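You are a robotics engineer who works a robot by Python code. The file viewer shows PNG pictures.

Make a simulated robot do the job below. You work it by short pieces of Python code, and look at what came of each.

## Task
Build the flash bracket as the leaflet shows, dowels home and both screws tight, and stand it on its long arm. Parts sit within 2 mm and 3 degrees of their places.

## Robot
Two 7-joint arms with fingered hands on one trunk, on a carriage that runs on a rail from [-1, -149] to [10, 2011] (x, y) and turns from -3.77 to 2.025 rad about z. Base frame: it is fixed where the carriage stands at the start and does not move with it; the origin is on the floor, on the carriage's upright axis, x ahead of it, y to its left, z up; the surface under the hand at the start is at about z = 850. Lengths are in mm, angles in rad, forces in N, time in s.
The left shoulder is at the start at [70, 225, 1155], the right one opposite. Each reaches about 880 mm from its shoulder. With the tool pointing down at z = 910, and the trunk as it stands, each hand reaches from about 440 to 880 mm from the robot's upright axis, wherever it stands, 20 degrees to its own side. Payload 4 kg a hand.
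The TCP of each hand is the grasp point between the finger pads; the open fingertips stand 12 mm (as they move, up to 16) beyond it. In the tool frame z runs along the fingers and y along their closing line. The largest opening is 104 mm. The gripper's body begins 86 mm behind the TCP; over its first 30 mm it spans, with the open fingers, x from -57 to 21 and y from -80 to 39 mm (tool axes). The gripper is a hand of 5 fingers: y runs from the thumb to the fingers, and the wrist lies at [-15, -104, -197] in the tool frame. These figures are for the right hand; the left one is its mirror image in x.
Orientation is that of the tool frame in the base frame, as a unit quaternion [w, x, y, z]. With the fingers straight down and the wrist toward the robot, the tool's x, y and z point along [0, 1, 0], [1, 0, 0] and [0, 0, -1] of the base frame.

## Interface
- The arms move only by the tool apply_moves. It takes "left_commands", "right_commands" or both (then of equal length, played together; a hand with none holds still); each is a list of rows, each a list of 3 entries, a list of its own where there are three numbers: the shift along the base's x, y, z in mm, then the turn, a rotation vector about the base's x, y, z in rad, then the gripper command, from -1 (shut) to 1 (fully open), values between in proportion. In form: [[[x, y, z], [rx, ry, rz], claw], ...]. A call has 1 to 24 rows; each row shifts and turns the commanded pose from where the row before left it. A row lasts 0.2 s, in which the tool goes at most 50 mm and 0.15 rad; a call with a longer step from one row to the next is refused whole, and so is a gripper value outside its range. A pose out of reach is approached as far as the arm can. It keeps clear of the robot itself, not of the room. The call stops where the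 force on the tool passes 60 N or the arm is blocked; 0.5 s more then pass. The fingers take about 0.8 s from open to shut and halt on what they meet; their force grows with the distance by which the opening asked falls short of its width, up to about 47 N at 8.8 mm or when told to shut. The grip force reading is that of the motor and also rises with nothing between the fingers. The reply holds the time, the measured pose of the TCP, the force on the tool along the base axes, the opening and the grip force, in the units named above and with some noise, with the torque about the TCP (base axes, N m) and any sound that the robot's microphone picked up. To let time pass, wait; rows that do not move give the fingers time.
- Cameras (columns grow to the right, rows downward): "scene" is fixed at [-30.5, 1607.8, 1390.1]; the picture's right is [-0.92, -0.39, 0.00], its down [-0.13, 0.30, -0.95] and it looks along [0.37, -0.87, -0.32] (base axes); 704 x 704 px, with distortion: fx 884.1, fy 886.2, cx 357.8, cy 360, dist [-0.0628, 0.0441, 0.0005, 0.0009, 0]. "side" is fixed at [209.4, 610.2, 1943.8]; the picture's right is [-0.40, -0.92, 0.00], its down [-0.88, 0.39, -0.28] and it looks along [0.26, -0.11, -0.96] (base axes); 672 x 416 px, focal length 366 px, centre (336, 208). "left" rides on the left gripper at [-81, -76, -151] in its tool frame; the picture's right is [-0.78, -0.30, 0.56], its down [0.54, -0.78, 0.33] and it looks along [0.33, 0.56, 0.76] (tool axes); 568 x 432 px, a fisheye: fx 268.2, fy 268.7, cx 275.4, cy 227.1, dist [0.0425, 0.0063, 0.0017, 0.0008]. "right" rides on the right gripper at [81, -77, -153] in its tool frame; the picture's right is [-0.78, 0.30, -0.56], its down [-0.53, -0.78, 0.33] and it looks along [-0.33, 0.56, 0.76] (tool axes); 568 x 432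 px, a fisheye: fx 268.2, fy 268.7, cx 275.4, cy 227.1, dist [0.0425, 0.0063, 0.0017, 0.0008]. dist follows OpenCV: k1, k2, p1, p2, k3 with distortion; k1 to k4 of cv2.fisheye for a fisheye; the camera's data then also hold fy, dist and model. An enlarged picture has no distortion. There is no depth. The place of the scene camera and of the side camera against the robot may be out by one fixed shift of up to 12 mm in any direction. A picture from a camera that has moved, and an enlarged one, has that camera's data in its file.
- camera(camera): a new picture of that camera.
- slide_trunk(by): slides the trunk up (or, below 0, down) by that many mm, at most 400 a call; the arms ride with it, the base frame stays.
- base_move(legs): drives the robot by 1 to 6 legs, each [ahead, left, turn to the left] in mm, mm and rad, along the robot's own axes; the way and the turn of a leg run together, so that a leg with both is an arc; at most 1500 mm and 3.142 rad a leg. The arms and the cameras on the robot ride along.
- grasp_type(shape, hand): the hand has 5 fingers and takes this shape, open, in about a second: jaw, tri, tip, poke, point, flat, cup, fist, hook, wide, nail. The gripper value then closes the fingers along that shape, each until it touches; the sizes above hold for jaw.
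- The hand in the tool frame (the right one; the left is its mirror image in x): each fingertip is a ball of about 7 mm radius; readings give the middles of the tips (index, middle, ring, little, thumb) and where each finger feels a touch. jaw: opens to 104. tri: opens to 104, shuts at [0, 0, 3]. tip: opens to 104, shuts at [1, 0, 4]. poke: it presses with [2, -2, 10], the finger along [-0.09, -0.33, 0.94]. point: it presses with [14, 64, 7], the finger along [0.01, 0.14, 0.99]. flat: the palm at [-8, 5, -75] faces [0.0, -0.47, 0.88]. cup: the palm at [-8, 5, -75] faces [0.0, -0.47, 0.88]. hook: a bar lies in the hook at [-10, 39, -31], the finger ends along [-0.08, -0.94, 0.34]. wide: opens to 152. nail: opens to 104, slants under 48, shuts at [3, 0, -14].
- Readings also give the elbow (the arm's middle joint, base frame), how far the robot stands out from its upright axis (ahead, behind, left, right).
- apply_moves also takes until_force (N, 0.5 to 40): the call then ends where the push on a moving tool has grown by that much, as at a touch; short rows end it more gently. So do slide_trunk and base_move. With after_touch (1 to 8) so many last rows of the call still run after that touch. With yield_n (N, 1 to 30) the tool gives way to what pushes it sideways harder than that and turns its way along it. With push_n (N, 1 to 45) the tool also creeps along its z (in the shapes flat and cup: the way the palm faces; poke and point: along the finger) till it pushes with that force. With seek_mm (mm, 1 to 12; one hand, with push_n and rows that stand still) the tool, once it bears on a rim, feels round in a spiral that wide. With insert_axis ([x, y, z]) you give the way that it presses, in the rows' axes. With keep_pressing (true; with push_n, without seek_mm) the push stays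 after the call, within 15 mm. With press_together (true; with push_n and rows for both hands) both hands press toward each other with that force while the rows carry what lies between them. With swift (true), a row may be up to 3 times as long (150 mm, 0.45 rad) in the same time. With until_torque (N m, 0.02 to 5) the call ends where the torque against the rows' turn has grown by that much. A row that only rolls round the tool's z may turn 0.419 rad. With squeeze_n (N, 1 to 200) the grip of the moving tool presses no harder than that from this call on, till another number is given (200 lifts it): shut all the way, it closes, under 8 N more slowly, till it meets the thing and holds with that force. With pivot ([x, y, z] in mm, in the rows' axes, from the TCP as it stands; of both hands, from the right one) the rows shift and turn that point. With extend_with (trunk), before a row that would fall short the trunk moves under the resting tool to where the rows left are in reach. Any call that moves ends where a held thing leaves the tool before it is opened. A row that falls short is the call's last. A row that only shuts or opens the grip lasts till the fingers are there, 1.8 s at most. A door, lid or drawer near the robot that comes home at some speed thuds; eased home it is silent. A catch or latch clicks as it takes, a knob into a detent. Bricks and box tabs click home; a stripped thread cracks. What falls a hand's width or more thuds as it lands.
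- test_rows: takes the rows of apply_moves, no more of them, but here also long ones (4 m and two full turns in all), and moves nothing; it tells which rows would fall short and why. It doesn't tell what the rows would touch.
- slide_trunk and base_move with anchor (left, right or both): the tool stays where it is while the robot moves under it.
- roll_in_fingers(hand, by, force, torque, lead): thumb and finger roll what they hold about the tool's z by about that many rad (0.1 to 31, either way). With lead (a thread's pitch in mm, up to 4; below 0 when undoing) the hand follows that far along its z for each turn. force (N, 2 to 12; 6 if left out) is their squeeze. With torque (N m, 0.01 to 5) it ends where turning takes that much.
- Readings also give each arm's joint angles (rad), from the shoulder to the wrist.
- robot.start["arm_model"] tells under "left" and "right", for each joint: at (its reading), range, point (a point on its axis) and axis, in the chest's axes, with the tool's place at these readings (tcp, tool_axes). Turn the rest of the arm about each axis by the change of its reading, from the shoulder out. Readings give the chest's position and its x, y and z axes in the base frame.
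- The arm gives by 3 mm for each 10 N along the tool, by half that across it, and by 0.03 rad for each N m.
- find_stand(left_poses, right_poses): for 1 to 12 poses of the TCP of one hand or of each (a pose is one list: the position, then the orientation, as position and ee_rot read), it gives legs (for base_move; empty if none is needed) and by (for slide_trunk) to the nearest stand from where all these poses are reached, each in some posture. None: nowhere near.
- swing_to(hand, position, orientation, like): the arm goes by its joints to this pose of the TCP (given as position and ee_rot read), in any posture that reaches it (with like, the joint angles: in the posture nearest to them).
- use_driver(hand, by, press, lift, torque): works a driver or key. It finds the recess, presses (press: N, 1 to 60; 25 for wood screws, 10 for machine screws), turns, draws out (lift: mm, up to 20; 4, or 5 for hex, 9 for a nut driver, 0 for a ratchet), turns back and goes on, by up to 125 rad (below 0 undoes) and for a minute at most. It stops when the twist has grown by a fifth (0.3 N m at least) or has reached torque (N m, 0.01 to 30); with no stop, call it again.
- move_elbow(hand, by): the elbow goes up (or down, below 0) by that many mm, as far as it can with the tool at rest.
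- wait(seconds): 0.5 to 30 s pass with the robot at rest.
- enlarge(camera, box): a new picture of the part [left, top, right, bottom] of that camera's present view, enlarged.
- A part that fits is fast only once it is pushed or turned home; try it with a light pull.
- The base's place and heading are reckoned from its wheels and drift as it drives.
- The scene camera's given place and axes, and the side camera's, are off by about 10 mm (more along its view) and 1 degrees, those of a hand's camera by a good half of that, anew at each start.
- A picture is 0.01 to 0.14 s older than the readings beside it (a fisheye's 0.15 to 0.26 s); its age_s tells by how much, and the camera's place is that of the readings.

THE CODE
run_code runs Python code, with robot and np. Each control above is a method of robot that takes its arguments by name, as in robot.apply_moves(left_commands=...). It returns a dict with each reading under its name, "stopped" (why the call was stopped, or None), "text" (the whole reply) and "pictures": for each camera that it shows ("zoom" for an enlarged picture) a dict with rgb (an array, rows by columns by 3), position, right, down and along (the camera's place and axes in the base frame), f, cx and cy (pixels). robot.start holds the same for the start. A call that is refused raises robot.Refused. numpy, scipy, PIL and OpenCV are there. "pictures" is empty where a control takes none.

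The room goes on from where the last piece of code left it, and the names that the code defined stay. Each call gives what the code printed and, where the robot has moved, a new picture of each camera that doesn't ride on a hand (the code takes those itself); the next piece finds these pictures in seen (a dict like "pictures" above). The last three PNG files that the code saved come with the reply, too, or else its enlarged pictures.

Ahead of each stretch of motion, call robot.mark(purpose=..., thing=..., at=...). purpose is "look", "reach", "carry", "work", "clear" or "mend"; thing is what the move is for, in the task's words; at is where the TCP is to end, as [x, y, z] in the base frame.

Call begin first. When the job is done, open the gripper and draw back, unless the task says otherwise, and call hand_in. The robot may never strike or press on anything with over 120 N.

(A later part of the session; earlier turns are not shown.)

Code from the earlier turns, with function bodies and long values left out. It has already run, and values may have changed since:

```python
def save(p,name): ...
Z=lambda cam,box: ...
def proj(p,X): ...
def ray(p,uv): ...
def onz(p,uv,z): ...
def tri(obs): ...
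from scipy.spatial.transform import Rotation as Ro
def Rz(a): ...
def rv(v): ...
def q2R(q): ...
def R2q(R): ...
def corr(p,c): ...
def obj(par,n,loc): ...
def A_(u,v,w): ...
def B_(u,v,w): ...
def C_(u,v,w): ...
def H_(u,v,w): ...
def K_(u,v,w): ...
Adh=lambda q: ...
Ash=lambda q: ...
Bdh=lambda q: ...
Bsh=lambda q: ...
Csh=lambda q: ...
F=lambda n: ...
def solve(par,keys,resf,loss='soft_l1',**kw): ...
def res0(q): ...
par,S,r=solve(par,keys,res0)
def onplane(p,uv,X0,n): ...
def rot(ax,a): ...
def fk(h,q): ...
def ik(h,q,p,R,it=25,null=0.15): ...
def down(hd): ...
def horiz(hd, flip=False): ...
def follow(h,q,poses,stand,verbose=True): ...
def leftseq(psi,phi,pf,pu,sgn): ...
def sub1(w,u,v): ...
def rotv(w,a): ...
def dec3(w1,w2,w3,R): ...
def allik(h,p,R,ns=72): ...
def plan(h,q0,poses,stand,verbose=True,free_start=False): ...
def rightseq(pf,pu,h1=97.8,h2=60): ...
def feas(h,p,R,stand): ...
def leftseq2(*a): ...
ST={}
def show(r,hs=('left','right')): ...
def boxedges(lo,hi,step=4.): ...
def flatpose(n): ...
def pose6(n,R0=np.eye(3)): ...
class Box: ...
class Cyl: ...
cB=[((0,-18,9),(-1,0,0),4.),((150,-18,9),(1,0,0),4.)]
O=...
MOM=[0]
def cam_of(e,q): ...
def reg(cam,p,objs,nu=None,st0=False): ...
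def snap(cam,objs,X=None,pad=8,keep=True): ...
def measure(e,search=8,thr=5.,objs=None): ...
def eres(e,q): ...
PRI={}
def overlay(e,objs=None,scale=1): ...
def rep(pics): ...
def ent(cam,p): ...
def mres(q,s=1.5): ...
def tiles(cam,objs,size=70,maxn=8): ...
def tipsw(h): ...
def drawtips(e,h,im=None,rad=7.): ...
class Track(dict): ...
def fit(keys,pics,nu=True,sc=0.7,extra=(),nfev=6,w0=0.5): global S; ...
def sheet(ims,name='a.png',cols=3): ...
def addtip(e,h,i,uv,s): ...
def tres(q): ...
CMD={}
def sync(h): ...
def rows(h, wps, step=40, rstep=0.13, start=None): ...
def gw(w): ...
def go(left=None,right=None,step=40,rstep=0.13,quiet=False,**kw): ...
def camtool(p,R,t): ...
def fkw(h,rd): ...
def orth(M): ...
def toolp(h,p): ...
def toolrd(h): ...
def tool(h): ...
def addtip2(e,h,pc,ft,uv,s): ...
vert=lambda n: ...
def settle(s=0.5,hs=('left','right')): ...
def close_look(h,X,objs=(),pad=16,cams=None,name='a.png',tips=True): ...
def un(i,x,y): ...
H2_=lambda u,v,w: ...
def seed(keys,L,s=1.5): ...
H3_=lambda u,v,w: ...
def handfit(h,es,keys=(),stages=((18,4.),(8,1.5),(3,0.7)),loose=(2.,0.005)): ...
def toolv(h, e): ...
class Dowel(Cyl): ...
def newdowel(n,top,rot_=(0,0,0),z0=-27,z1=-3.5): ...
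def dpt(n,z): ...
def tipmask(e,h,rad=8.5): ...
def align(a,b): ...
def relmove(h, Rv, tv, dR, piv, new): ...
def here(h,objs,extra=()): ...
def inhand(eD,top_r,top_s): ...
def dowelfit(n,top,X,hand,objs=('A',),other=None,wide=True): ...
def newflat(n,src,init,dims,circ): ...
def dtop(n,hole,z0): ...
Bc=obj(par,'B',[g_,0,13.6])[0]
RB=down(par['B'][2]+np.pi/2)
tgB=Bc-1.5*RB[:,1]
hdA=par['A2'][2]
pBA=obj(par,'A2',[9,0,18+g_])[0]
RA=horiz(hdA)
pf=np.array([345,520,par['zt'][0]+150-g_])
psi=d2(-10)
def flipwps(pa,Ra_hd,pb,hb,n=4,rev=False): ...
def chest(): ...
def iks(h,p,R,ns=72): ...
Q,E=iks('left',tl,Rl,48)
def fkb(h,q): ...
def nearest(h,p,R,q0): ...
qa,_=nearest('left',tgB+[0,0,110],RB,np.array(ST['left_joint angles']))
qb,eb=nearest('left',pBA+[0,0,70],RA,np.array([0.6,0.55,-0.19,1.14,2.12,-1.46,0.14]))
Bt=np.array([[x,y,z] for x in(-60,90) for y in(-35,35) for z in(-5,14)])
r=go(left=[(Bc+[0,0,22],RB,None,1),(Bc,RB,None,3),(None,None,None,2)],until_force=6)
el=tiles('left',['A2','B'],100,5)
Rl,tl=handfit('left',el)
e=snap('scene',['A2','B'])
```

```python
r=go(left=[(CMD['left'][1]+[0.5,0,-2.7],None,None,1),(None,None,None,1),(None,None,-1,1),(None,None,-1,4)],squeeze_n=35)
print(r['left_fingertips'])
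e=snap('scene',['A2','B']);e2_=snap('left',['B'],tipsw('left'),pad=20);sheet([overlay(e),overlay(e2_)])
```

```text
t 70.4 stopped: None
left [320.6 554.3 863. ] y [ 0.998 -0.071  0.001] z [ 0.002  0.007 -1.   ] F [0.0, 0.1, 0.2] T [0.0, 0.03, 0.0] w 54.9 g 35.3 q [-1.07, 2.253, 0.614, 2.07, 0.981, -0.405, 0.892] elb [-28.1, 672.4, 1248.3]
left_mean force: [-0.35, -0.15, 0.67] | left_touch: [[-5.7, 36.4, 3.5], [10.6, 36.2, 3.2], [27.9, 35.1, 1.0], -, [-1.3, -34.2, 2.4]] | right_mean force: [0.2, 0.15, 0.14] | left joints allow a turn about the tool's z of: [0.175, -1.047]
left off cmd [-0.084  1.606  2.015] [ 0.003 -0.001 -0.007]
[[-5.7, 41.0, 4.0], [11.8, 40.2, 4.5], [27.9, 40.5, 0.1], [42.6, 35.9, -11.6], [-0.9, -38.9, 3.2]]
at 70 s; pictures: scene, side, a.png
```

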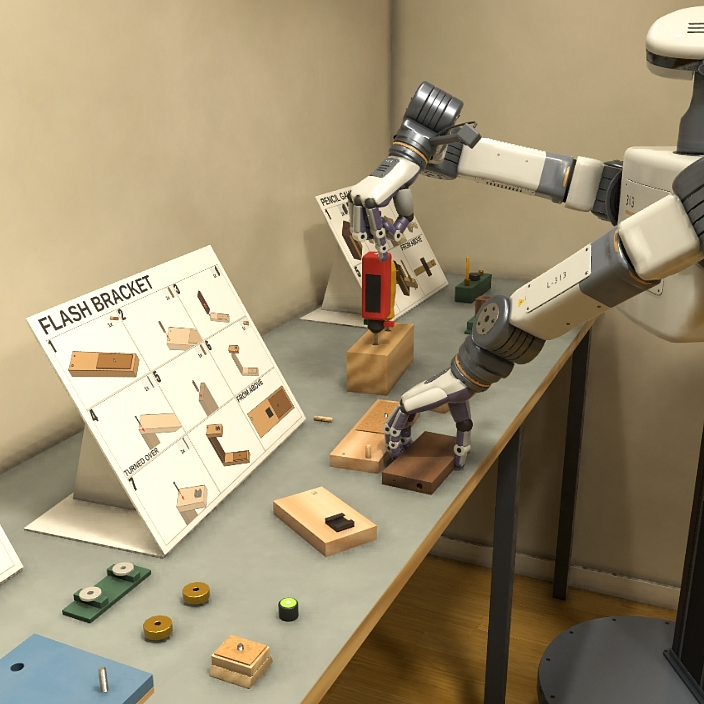

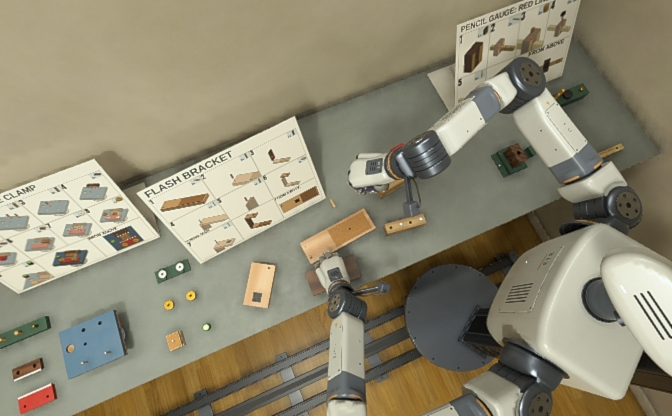

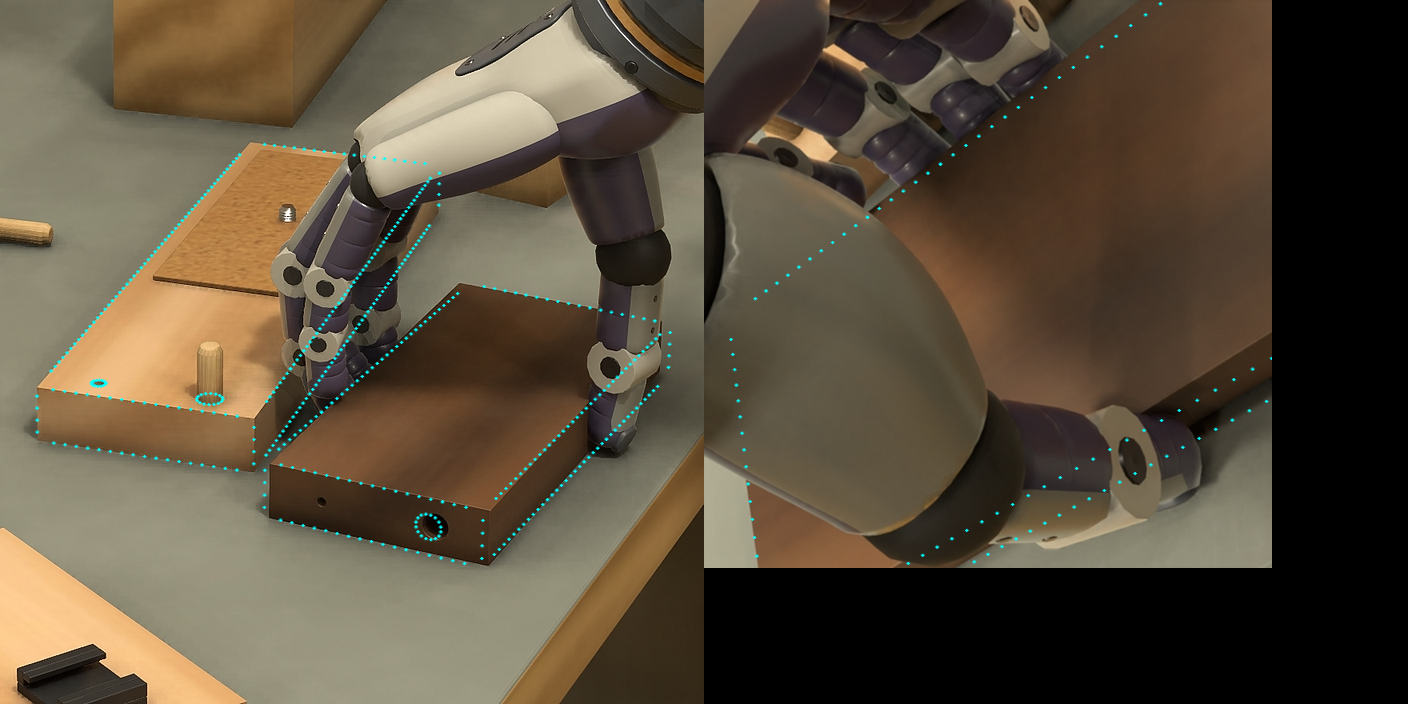

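```python
robot.mark(purpose='carry',thing='upright',at=list(map(float,pBA+[0,0,25])))
p0=CMD['left'][1]
r=go(left=[(p0+[0,0,12],None,-1,2),(p0+[0,0,40],None,-1,1),(p0+[0,10,175],None,-1,4),(None,None,-1,2)])
print(r['left_fingertips'])
e=snap('scene',[],np.vstack([p0+[0,100,175],p0+[0,-70,175]]),pad=45);e2_=snap('left',[],tipsw('left'),pad=30);sheet([overlay(e),overlay(e2_)])
```

```text
t 72.4 stopped: None
left [ 318.5  564.5 1038.6] y [ 0.997 -0.071  0.003] z [ 0.003  0.006 -1.   ] F [-1.0, 0.3, -0.9] T [-0.04, 0.01, 0.0] w 54.2 g 35.4 q [-0.545, 2.262, 0.552, 2.061, 1.894, -0.586, 0.244] elb [-89.1, 634.1, 1336.5]
left_mean force: [-0.52, -0.01, -0.5] | left_touch: [[-5.5, 35.8, 4.7], [11.0, 35.2, 4.0], [28.0, 36.3, 0.6], -, [1.0, -34.2, 2.7]] | right_mean force: [0.48, -0.23, 0.04] | left joints allow a turn about the tool's z of: [2.094, -1.92]
left off cmd [-0.537  0.381  2.882] [ 0.003 -0.002 -0.009]
[[-5.7, 41.0, 4.0], [11.8, 40.2, 4.5], [28.5, 40.9, 0.5], [42.6, 35.9, -11.6], [0.4, -38.0, 2.7]]
at 72 s; pictures: scene, side, a.png
```

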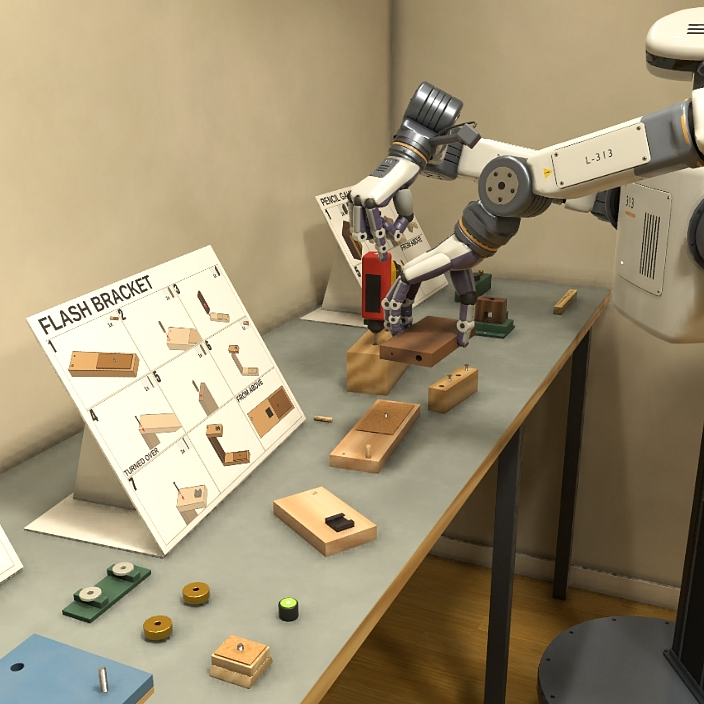

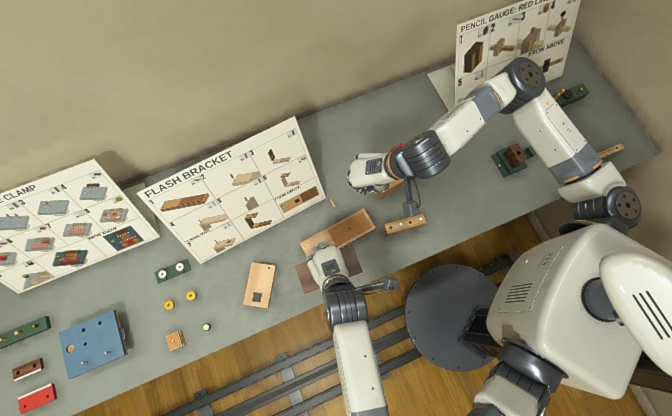

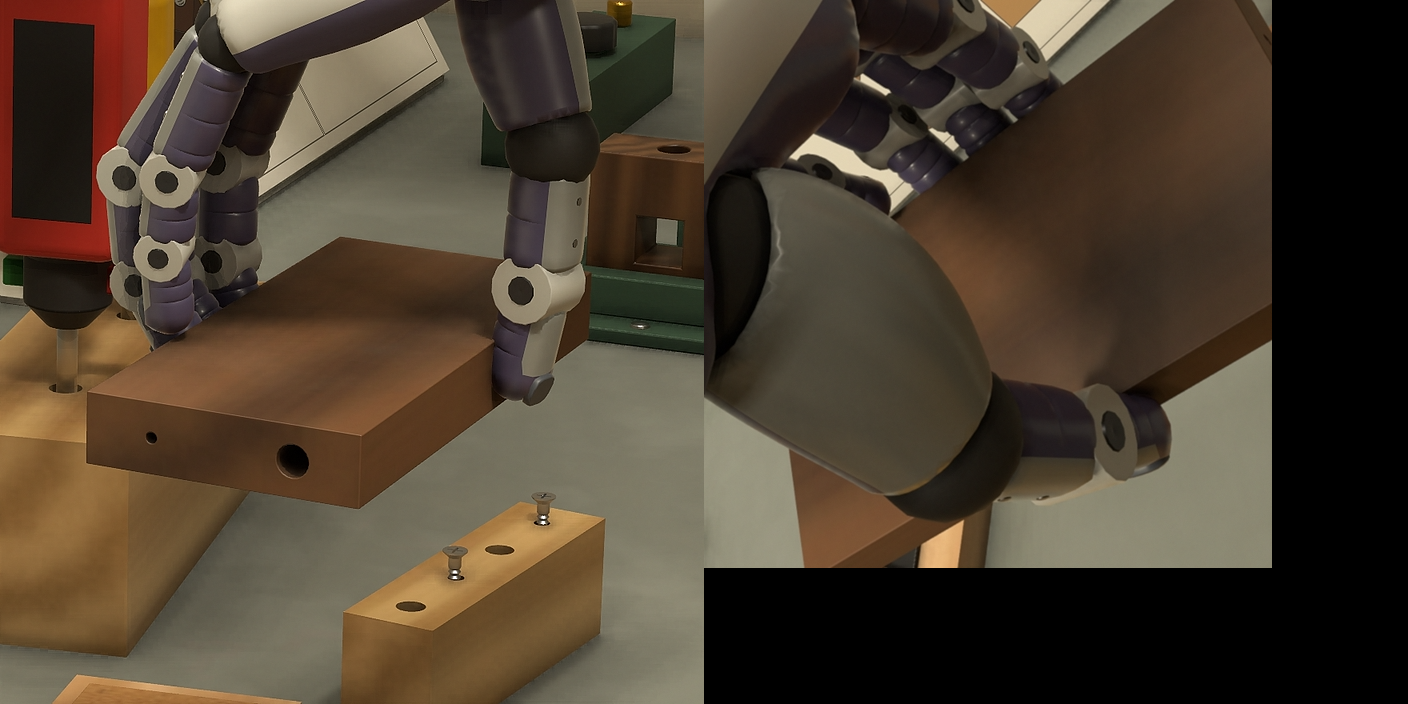

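```python
def newfree(n,R,t,dims,circ,sd=(15,0.2)):
    par[n]=np.r_[t,0,0,0];PRI[n]=(par[n].copy(),np.r_[[sd[0]]*3,[sd[1]]*3]);O[n]=Box(pose6(n,R.copy()),dims,circ)
def loc(n,X): return lambda q:(O[n].pose(q)[0]@np.array(X,float)+O[n].pose(q)[1])[None]
Rl,tl=tool('left')
newfree('Bh',Rz(par['B'][2]+0.035),tl+[3,90,-13],(150,70,18),cB)
seed(['Bh'],[(e,loc('Bh',(0,35,18)),(87,393)),(e,loc('Bh',(0,-35,18)),(361,436)),(e,loc('Bh',(0,35,0)),(87,462)),(e,loc('Bh',(0,-35,0)),(359,508)),(e,loc('Bh',(150,35,18)),(338,237))])
e['objs']=['Bh'];el=tiles('left',['Bh'],110,5);ea=tiles('left',['A2','H4'],90,3);es=[e]+el
for srch,sc_ in ((16,4),(7,1.5),(3,0.7)):
    for x in es: measure(x,srch)
    fit(['Bh'],es,sc=sc_,nfev=5)
rep(es);Rl,tl=toolv('left',el[0]);Rb,tb=O['Bh'].pose(par)
G_R,G_t=Rl.T@Rb,Rl.T@(tb-tl);print(G_R,G_t,par[el[0]['nu']])
sheet([overlay(x) for x in es[:3]])
def BonA(An,lift=0):
    Ra,ta=O[An].pose(par);Rb=Ra@np.array([[0,0,-1],[0,1,0],[1,0,0.]]);return Rb,ta+Ra@[18,0,18]+[0,0,lift]
def handfor(Rb,tb): R=Rb@G_R.T;return R,tb-R@G_t
Rt,tt=handfor(*BonA('A2',115));print(Rt,tt)
qa=np.array(ST['left_joint angles']);qb,eb=nearest('left',tt,Rt,np.array([0.7,0.55,-0.19,1.14,2.12,-1.46,0.14]));print(qb,eb)
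for s in np.linspace(0,1,6):
    p,R,Ps=fkb('left',qa+(qb-qa)*s);C=Bt@R.T+p;print(round(s,1),np.round(p),'B min',np.round(C.min(0)),'max',np.round(C.max(0)))
```

```text
seed res 1.6153300368500823
[('scene', 168, 0.47), ('left', 27, 0.47), ('left', 29, 0.9), ('left', 37, 0.59)]
[[-1.     0.021  0.005]
 [ 0.021  1.    -0.007]
 [-0.005 -0.007 -1.   ]] [84.241  1.17  14.631] [ 0.386  0.46   0.36  -0.     0.001  0.001]
sheet scale 0.8522727272727273
[[ 0.021  0.996  0.09 ]
 [ 0.007  0.09  -0.996]
 [-1.     0.021 -0.005]] [ 408.386  614.952 1067.826]
[ 0.815  0.541 -0.222  1.126  2.102 -1.455  0.304] [ 41.18  614.806 966.132]
0.0 [ 319.  566. 1039.] B min [ 280.  504. 1025.] max [ 361.  659. 1044.]
0.2 [ 269.  703. 1100.] B min [ 208.  633. 1063.] max [ 323.  799. 1121.]
0.4 [ 219.  775. 1093.] B min [ 149.  706. 1028.] max [ 279.  862. 1134.]
0.6 [ 230.  782. 1051.] B min [170. 724. 968.] max [ 285.  848. 1105.]
0.8 [ 309.  726. 1032.] B min [264. 687. 940.] max [ 354.  764. 1092.]
1.0 [ 408.  615. 1068.] B min [372. 597. 977.] max [ 446.  624. 1129.]
at 72 s; pictures: a.png
```

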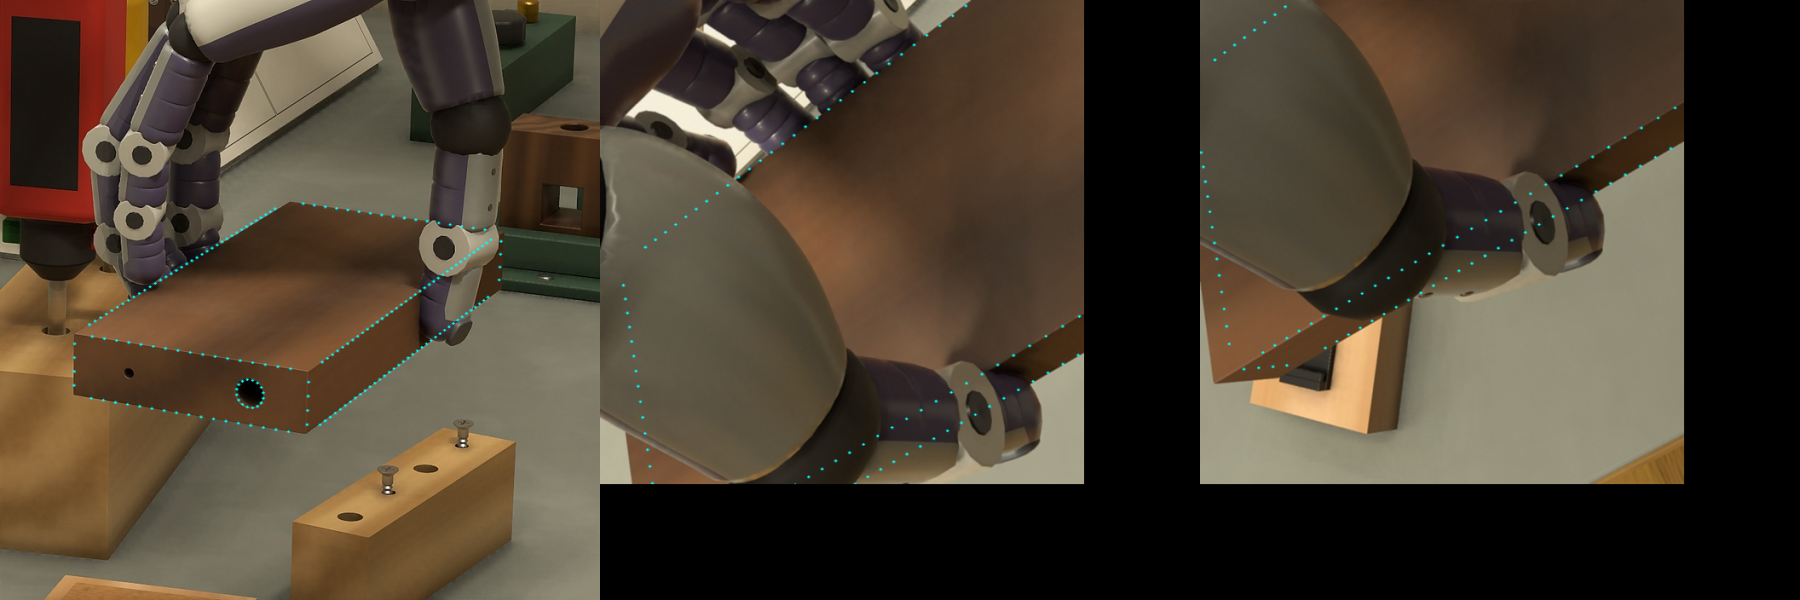

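```python
seed(['Bh'],[(e,loc('Bh',(0,35,18)),(87,393)),(e,loc('Bh',(0,-35,18)),(361,436)),(e,loc('Bh',(0,35,0)),(87,462)),(e,loc('Bh',(0,-35,0)),(359,508)),(e,loc('Bh',(150,35,18)),(338,237)),(el[1],loc('Bh',(0,-35,18)),(16.4,449))],0.5)
for srch,sc_ in ((7,1.5),(3,0.7)):
    for x in es: measure(x,srch)
    fit(['Bh'],es,sc=sc_,nfev=5)
rep(es);Rl,tl=toolv('left',el[0]);Rb,tb=O['Bh'].pose(par)
G_R,G_t=Rl.T@Rb,Rl.T@(tb-tl);print(G_R,G_t)
Rt,tt=handfor(*BonA('A2',110))
try:
    r=robot.swing_to(hand='left',position=list(map(float,tt)),orientation=list(map(float,R2q(Rt))),like=list(map(float,qb)));MOM[0]+=1;show(r,('left',));print(r['left_fingertips']);CMD['left']=(Rt,tt)
except robot.Refused as ex: print('refused',ex)
```

```text
seed res 2.263470776324084
[('scene', 173, 0.45), ('left', 20, 1.1), ('left', 28, 0.62), ('left', 20, 0.86)]
[[-1.     0.015  0.003]
 [ 0.015  1.    -0.002]
 [-0.003 -0.002 -1.   ]] [88.12  -0.009 12.838]
refused it found no way there; nothing moved
at 72 s; pictures: scene, side
```

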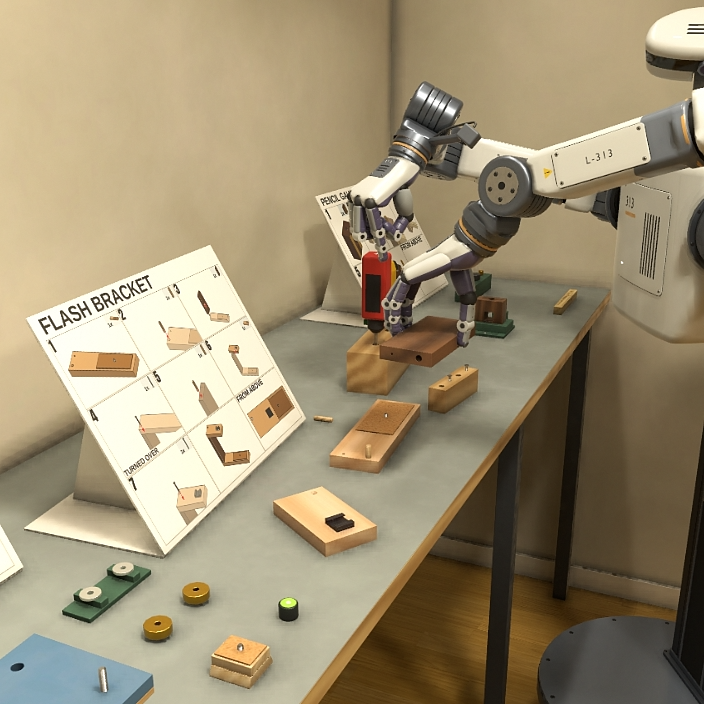

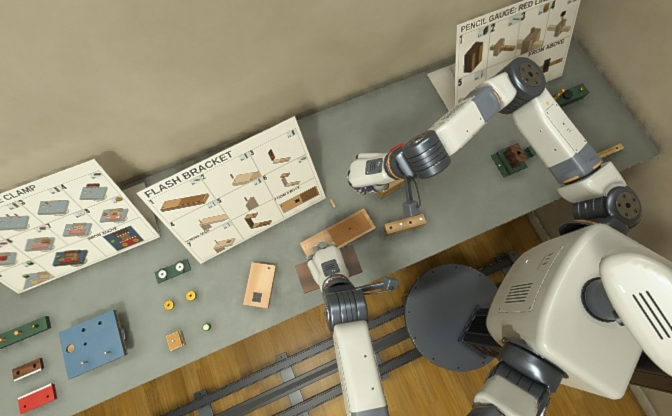

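```python
qm=qa+(qb-qa)*0.68;pm,Rm,_=fkb('left',qm);print(qm,pm)
try:
    r=robot.swing_to(hand='left',position=list(map(float,pm)),orientation=list(map(float,R2q(Rm))),like=list(map(float,qm)));MOM[0]+=1;show(r,('left',));print(r['left_fingertips']);CMD['left']=(Rm,pm)
    Rt,tt=handfor(*BonA('A2',0))
    w=[(tt+[0,0,70],Rt,None,1),(tt,Rt,None,1),(tt+[0,0,50],Rt,None,1)]+flipwps(tt+[0,0,50],hdA,np.r_[pf[:2],1000],psi)+[(pf,None,None,1)]
    a,_,_=rows('left',w);print(robot.test_rows(left_commands=a)['text'])
except robot.Refused as ex: print('refused',ex)
```

```text
[ 0.38   1.091  0.026  1.425  2.035 -1.177  0.285] [ 255.491  766.833 1037.838]
refused it found no way there; nothing moved
at 72 s; pictures: scene, side
```

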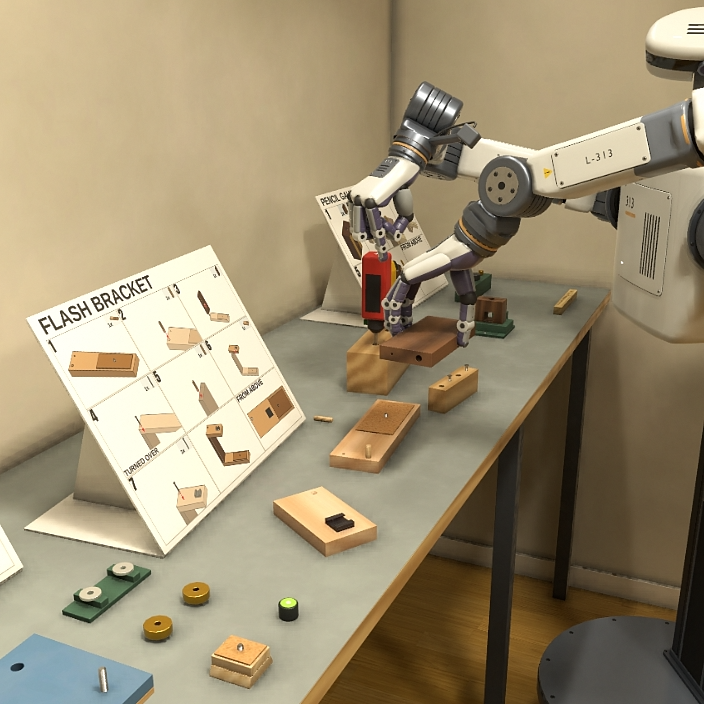

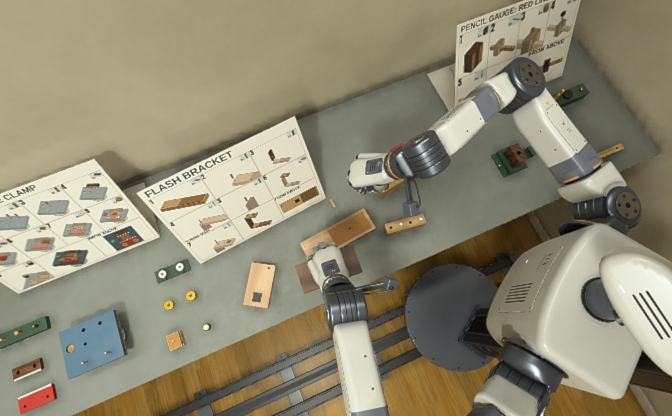

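```python
Rt,tt=handfor(*BonA('A2',0))
rest=[(tt+[0,0,70],Rt,None,1),(tt,Rt,None,1),(tt+[0,0,50],Rt,None,1)]+flipwps(tt+[0,0,50],hdA,np.r_[pf[:2],1000],psi)+[(pf,None,None,1)]
w=[fkb('left',qa+(qb-qa)*s)[:2]+(None,1) for s in np.linspace(0.1,0.9,9)]
a,_,_=rows('left',w+rest);print(robot.test_rows(left_commands=a)['text'])
a,_,_=rows('left',rest);print(robot.test_rows(left_commands=a)['text'])
for s in(0,0.2,0.35,0.5):
    p,R,_=fkb('left',qa+(qb-qa)*s);Q,E=iks('left',p,R,36);m=(Q[:,1]>1.2)&(Q[:,5]<0)
    print(s,np.round(p));print(np.round(np.c_[Q[m],E[m]],2))
```

```text
every row is in reach
left fingertips at the last pose, as now bent (base frame): [[341.0, 481.0, 906.0], [341.0, 481.0, 923.0], [337.0, 481.0, 940.0], [326.0, 488.0, 954.0], [354.0, 558.0, 913.0]]
left hand would fall short: row 1, 2, 3, 4, 5, 6, 7, 8 (row 1: joint 1, 5 at its end (1 is at the shoulder); short by 49.0 mm and 0.75 rad; another posture of the arm reaches the last pose; with extend_with the robot looks for a place from which the rows are in reach)
left fingertips at the last pose, as now bent (base frame): [[341.0, 481.0, 906.0], [341.0, 481.0, 923.0], [337.0, 481.0, 940.0], [326.0, 488.0, 954.0], [354.0, 558.0, 913.0]]
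0 [ 319.  566. 1039.]
[[  -0.9     2.07    1.03    2.06    1.67   -0.87    0.33  -92.89  672.07 1255.65]
 [  -0.68    2.16    0.75    2.06    1.77   -0.72    0.3   -91.17  654.82 1299.81]
 [  -0.53    2.27    0.53    2.06    1.91   -0.57    0.23  -83.9   632.25 1340.91]
 [  -0.44    2.41    0.37    2.06    2.11   -0.43    0.1   -71.32  605.04 1377.7 ]
 [  -0.39    2.54    0.24    2.06    2.45   -0.31   -0.18  -53.8   574.04 1409.04]]
0.2 [ 269.  703. 1100.]
[[   1.02    1.28   -0.52    1.87    1.51   -1.29    0.35 -146.42  675.44 1111.29]
 [   1.41    1.38   -1.02    1.87    1.61   -1.15    0.35 -165.86  672.4  1150.89]
 [   2.17    1.4    -1.87    1.87    1.71   -1.01    0.34 -179.01  665.4  1192.53]
 [   2.69    1.31   -2.5     1.87    1.83   -0.86    0.3  -185.46  654.66 1234.93]
 [  -0.97    1.75    1.27    1.87    1.71   -1.01    0.34 -179.01  665.4  1192.53]
 [  -0.45    1.83    0.65    1.87    1.83   -0.86    0.3  -185.46  654.66 1234.93]
 [  -0.24    1.95    0.34    1.87    1.97   -0.73    0.24 -185.02  640.5  1276.82]
 [  -0.16    2.08    0.16    1.87    2.16   -0.6     0.13 -177.71  623.35 1316.92]
 [  -0.14    2.22    0.03    1.87    2.41   -0.49   -0.06 -163.75  603.73 1354.01]
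 [  -0.14    2.35   -0.07    1.87    2.77   -0.41   -0.34 -143.55  582.25 1386.96]]
0.35 [ 227.  763. 1100.]
[[   0.51    1.31    0.01    1.73    1.63   -1.24    0.36 -183.78  658.69 1086.06]
 [   0.55    1.44   -0.15    1.73    1.75   -1.11    0.34 -203.43  655.98 1122.56]
 [   1.82    1.54   -1.54    1.73    1.87   -0.97    0.3  -216.73  650.88 1161.59]
 [   0.02    1.7     0.15    1.73    2.02   -0.85    0.24 -223.27  643.55 1201.95]
 [   0.07    1.83   -0.01    1.73    2.2    -0.73    0.14 -222.85  634.21 1242.43]
 [   0.04    1.96   -0.11    1.73    2.42   -0.63   -0.01 -215.49  623.14 1281.79]
 [  -0.      2.09   -0.19    1.73    2.7    -0.55   -0.21 -201.41  610.69 1318.83]
 [  -0.17    2.46   -0.41    1.73   -2.59   -0.58   -0.99 -124.07  568.92 1405.38]]
0.5 [ 215.  786. 1073.]
[[   0.26    1.23    0.22    1.59    1.8    -1.19    0.34 -191.4   646.47 1053.42]
 [   0.18    1.35    0.17    1.59    1.94   -1.07    0.3  -209.98  647.13 1087.31]
 [   0.05    1.47    0.18    1.59    2.09   -0.95    0.23 -222.52  646.42 1123.87]
 [   0.68    1.6    -0.58    1.59    2.26   -0.85    0.14 -228.65  644.36 1161.98]
 [   0.14    1.71   -0.17    1.59    2.47   -0.76    0.01 -228.17  641.01 1200.49]
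 [   0.03    1.83   -0.19    1.59    2.71   -0.69   -0.15 -221.11  636.47 1238.22]
 [  -0.2     2.18   -0.36    1.59   -2.74   -0.69   -0.76 -163.5   617.27 1335.63]
 [  -0.27    2.29   -0.42    1.59   -2.49   -0.75   -0.93 -134.1   609.65 1359.55]
 [  -0.35    2.4    -0.49    1.59   -2.28   -0.84   -1.06 -100.97  601.8  1377.86]
 [  -0.43    2.51   -0.57    1.59   -2.1    -0.94   -1.15  -65.12  593.95 1390.  ]]
at 72 s; pictures: scene, side
```

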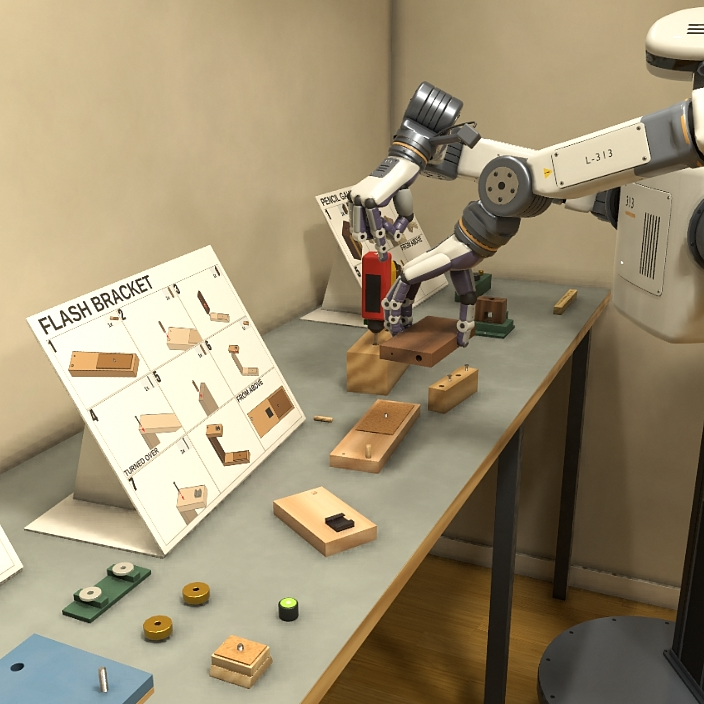

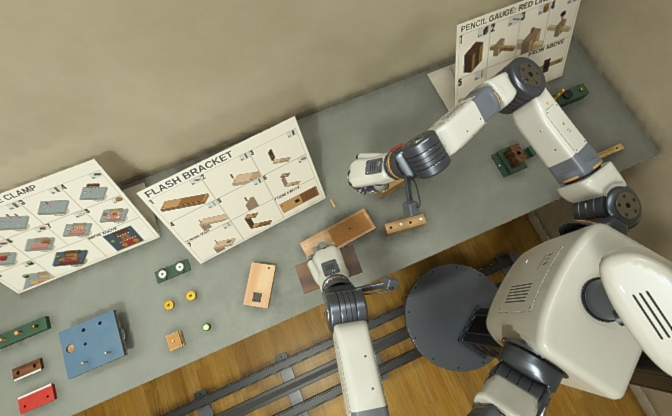

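```python
Rt,tt=handfor(*BonA('A2',0))
ssv=np.array([0.06,0.12,0.18,0.24,0.3,0.36,0.42,0.48,0.54,0.6,0.66,0.72,0.78,0.84,0.9]);w=[]
pe,Re,_=fkb('left',qb);dlt=tt+[0,0,75]-pe
for s in ssv:
    p,R,_=fkb('left',qa+(qb-qa)*s);w.append((p+dlt*max(0,(s-0.6)/0.4)**2,R,-1,1))
w+=[(tt+[0,0,65],Rt,-1,2),(tt+[0,0,30],Rt,-1,2),(None,None,-1,4)]
a,_,_=rows('left',w);print(len(a),max(np.linalg.norm(x[0]) for x in a),max(np.linalg.norm(x[1]) for x in a));print(robot.test_rows(left_commands=a)['text'])
r=go(left=w);print(r['left_fingertips'])
```

```text
23 57.98044153540366 0.14480817965864262
every row is in reach
left fingertips at the last pose, as now bent (base frame): [[450.0, 615.0, 995.0], [450.0, 615.0, 978.0], [451.0, 619.0, 961.0], [445.0, 631.0, 947.0], [372.0, 608.0, 987.0]]
Traceback (most recent call last):
  File "code62", line 9, in <module>
    r=go(left=w);print(r['left_fingertips'])
  File "code19", line 9, in go
    r=robot.apply_moves(**{h+'_commands':v for h,v in rr.items()},**kw); MOM[0]+=1
Refused: row 1 steps farther than a row can; nothing moved
at 72 s; pictures: scene, side
```

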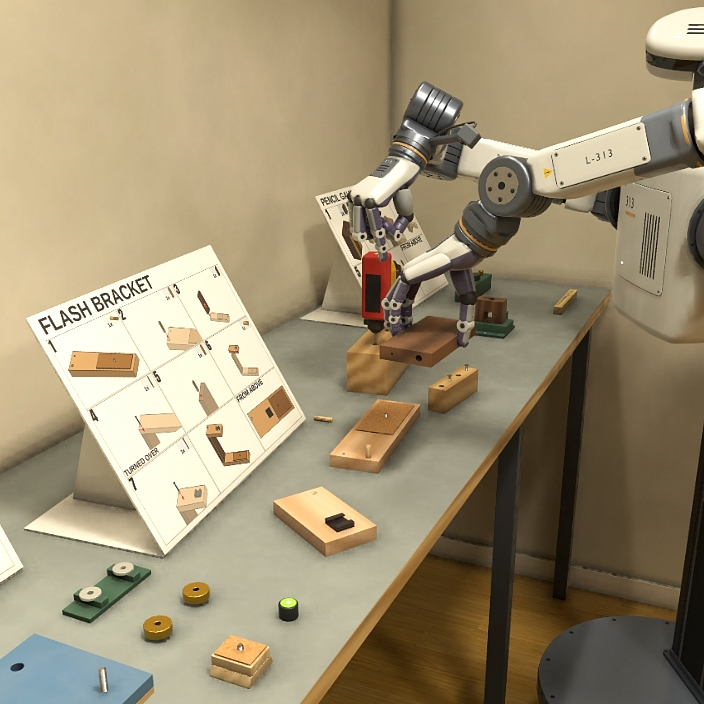

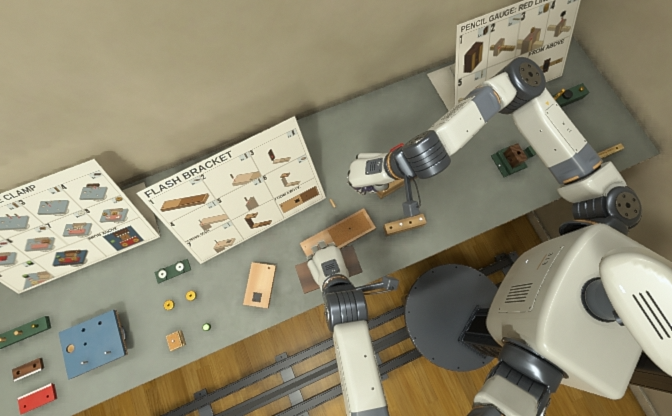

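```python
ssv=np.array([0.03,0.075,0.125,0.18,0.24,0.3,0.36,0.42,0.48,0.54,0.6,0.66,0.72,0.78,0.84,0.9]);w=[]
for s in ssv:
    p,R,_=fkb('left',qa+(qb-qa)*s);w.append((p+dlt*max(0,(s-0.6)/0.4)**2,R,-1,1))
w+=[(tt+[0,0,65],Rt,-1,2),(tt+[0,0,32],Rt,-1,2),(None,None,-1,4)]
a,_,_=rows('left',w);print(len(a),max(np.linalg.norm(x[0]) for x in a),max(np.linalg.norm(x[1]) for x in a))
r=go(left=w);print(r['left_fingertips'])
```

```text
24 44.30686859032565 0.13573397304950632
t 77.7 stopped: None
left [410.2 616.3 989.8] y [0.995 0.101 0.017] z [ 0.101 -0.995 -0.006] F [-0.7, -0.3, -1.1] T [-0.02, 0.0, -0.01] w 54.2 g 35.1 q [0.768, 0.559, -0.353, 0.997, 2.206, -1.429, 0.087] elb [31.7, 612.2, 957.3]
left_mean force: [-0.17, -0.03, -1.14] | left_touch: [[-6.4, 36.1, 3.7], [11.3, 35.8, 3.6], [26.9, 34.2, 0.5], -, [-0.7, -34.1, 3.2]] | right_mean force: [0.05, -0.34, 0.08] | left joints allow a turn about the tool's z of: [0.873, -1.745]
left off cmd [0.591 2.63  1.791] [ 0.001 -0.004  0.008]
[[-5.7, 41.0, 4.0], [11.8, 40.2, 4.5], [27.5, 40.4, 0.6], [42.6, 35.9, -11.6], [0.6, -37.9, 3.0]]
at 78 s; pictures: scene, side
```

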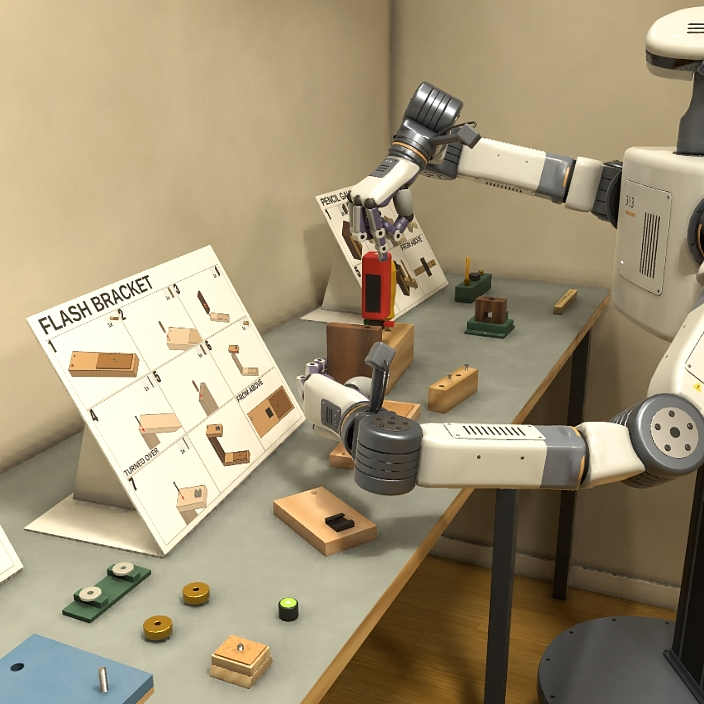

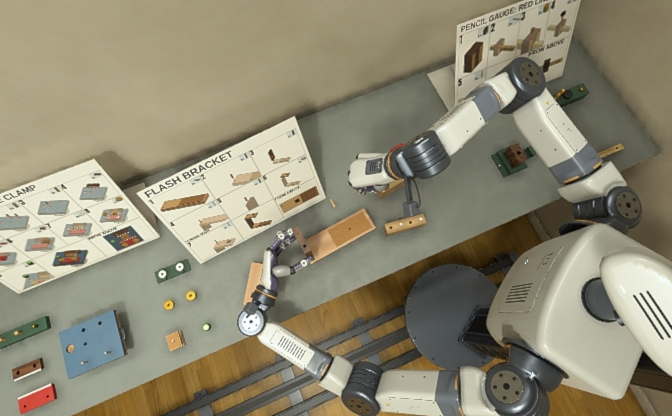

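```python
Rl,tl=tool('left');newfree('Bh',Rl@G_R,tl+Rl@G_t,(150,70,18),cB)
def jointpics(An='A2',Bn='Bh'):
    Xj=obj(par,An,[[0,-35,0],[0,35,0],[25,35,18],[25,-35,18],[9,-35,60],[9,35,60]])
    return [snap('right',[An,Bn],Xj,pad=8),snap('right',[Bn],pad=6),snap('left',[An,Bn],Xj,pad=8),snap('scene',[An,Bn],np.vstack([Xj,O[Bn].pts(par)]),pad=8),snap('side',[An,Bn],Xj,pad=22)]
es=jointpics();el=tiles('left',['Bh'],110,4)+tiles('left',['A2'],90,2)+[snap('left',['H4','K'])];er=tiles('right',['A2','C'],80,3)
sheet([overlay(x) for x in es]+[overlay(el[0])])
```

```text
sheet scale 0.8522727272727273
at 78 s; pictures: a.png
```

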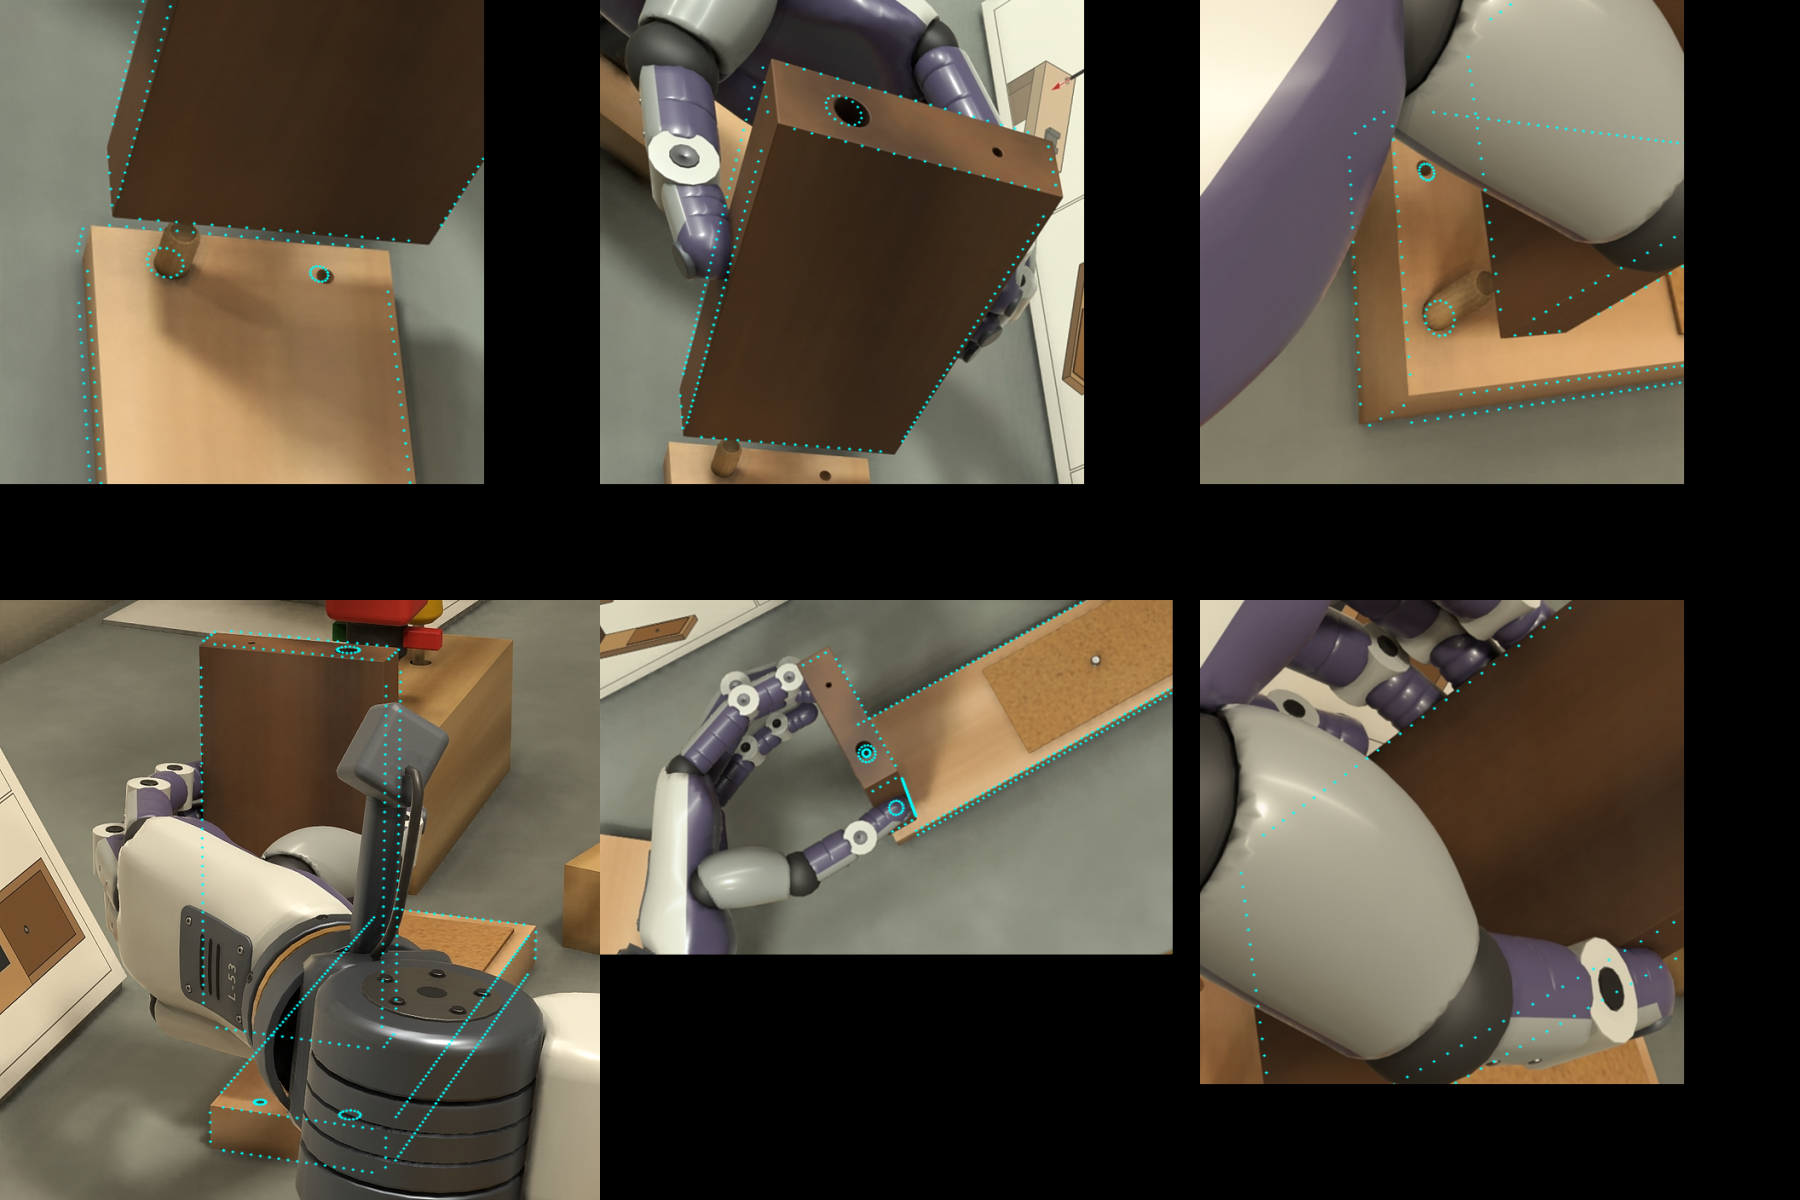

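```python
def jointfit(es,el,er,keys=('Bh',),stages=((9,2.5),(5,1.2),(2.5,0.6))):
    al=es+el+er
    for e in al:
        if e['nu']: PRI[e['nu']]=(np.zeros(6),np.r_[[1.5]*3,[0.004]*3])
    for srch,sc_ in stages:
        for x in al: measure(x,srch,thr=3.5)
        fit(list(keys),al,sc=sc_,nfev=4)
    rep(al)
def joint_err(An='A2',Bn='Bh'):
    Rb,tb=O[Bn].pose(par);Ra,ta=O[An].pose(par);R0,t0=BonA(An)
    hb=tb+Rb@[0,-18,9];sb=tb+Rb@[0,18,9]
    print('dowel hole off (A axes)',Ra.T@(hb-ta)-[9,-18,18],'screw hole off',Ra.T@(sb-ta)-[9,18,18],'rot (A axes, deg)',np.degrees(Ra.T@Ro.from_matrix(Rb@R0.T).as_rotvec()))
    return Rb,hb,R0,ta+Ra@[9,-18,18]
jointfit(es,el,er);Rb,hb,R0,h0=joint_err();print(S['Bh'])
Rl,tl=toolv('left',es[2]);print(tl,Rl.T@Rb,Rl.T@(O['Bh'].pose(par)[1]-tl))
sheet([overlay(x) for x in es[:3]])
```

```text
[('right', 153, 0.31), ('right', 185, 0.28), ('left', 124, 0.21), ('scene', 260, 0.36), ('side', 221, 0.48), ('left', 32, 1.06), ('left', 34, 0.42), ('left', 98, 0.6), ('left', 120, 0.2), ('left', 79, 1.12), ('left', 221, 0.5), ('right', 59, 0.17), ('right', 148, 0.12), ('right', 95, 0.16)]
dowel hole off (A axes) [-2.782 -0.144 33.413] screw hole off [-2.963 -0.146 33.114] rot (A axes, deg) [-0.477 -0.003  0.289]
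[0.04  0.056 0.062 0.001 0.001 0.001]
[409.708 615.671 991.231] [[-1.     0.026  0.005]
 [ 0.026  1.    -0.001]
 [-0.005 -0.001 -1.   ]] [89.36  -0.243 12.395]
at 78 s; pictures: a.png
```

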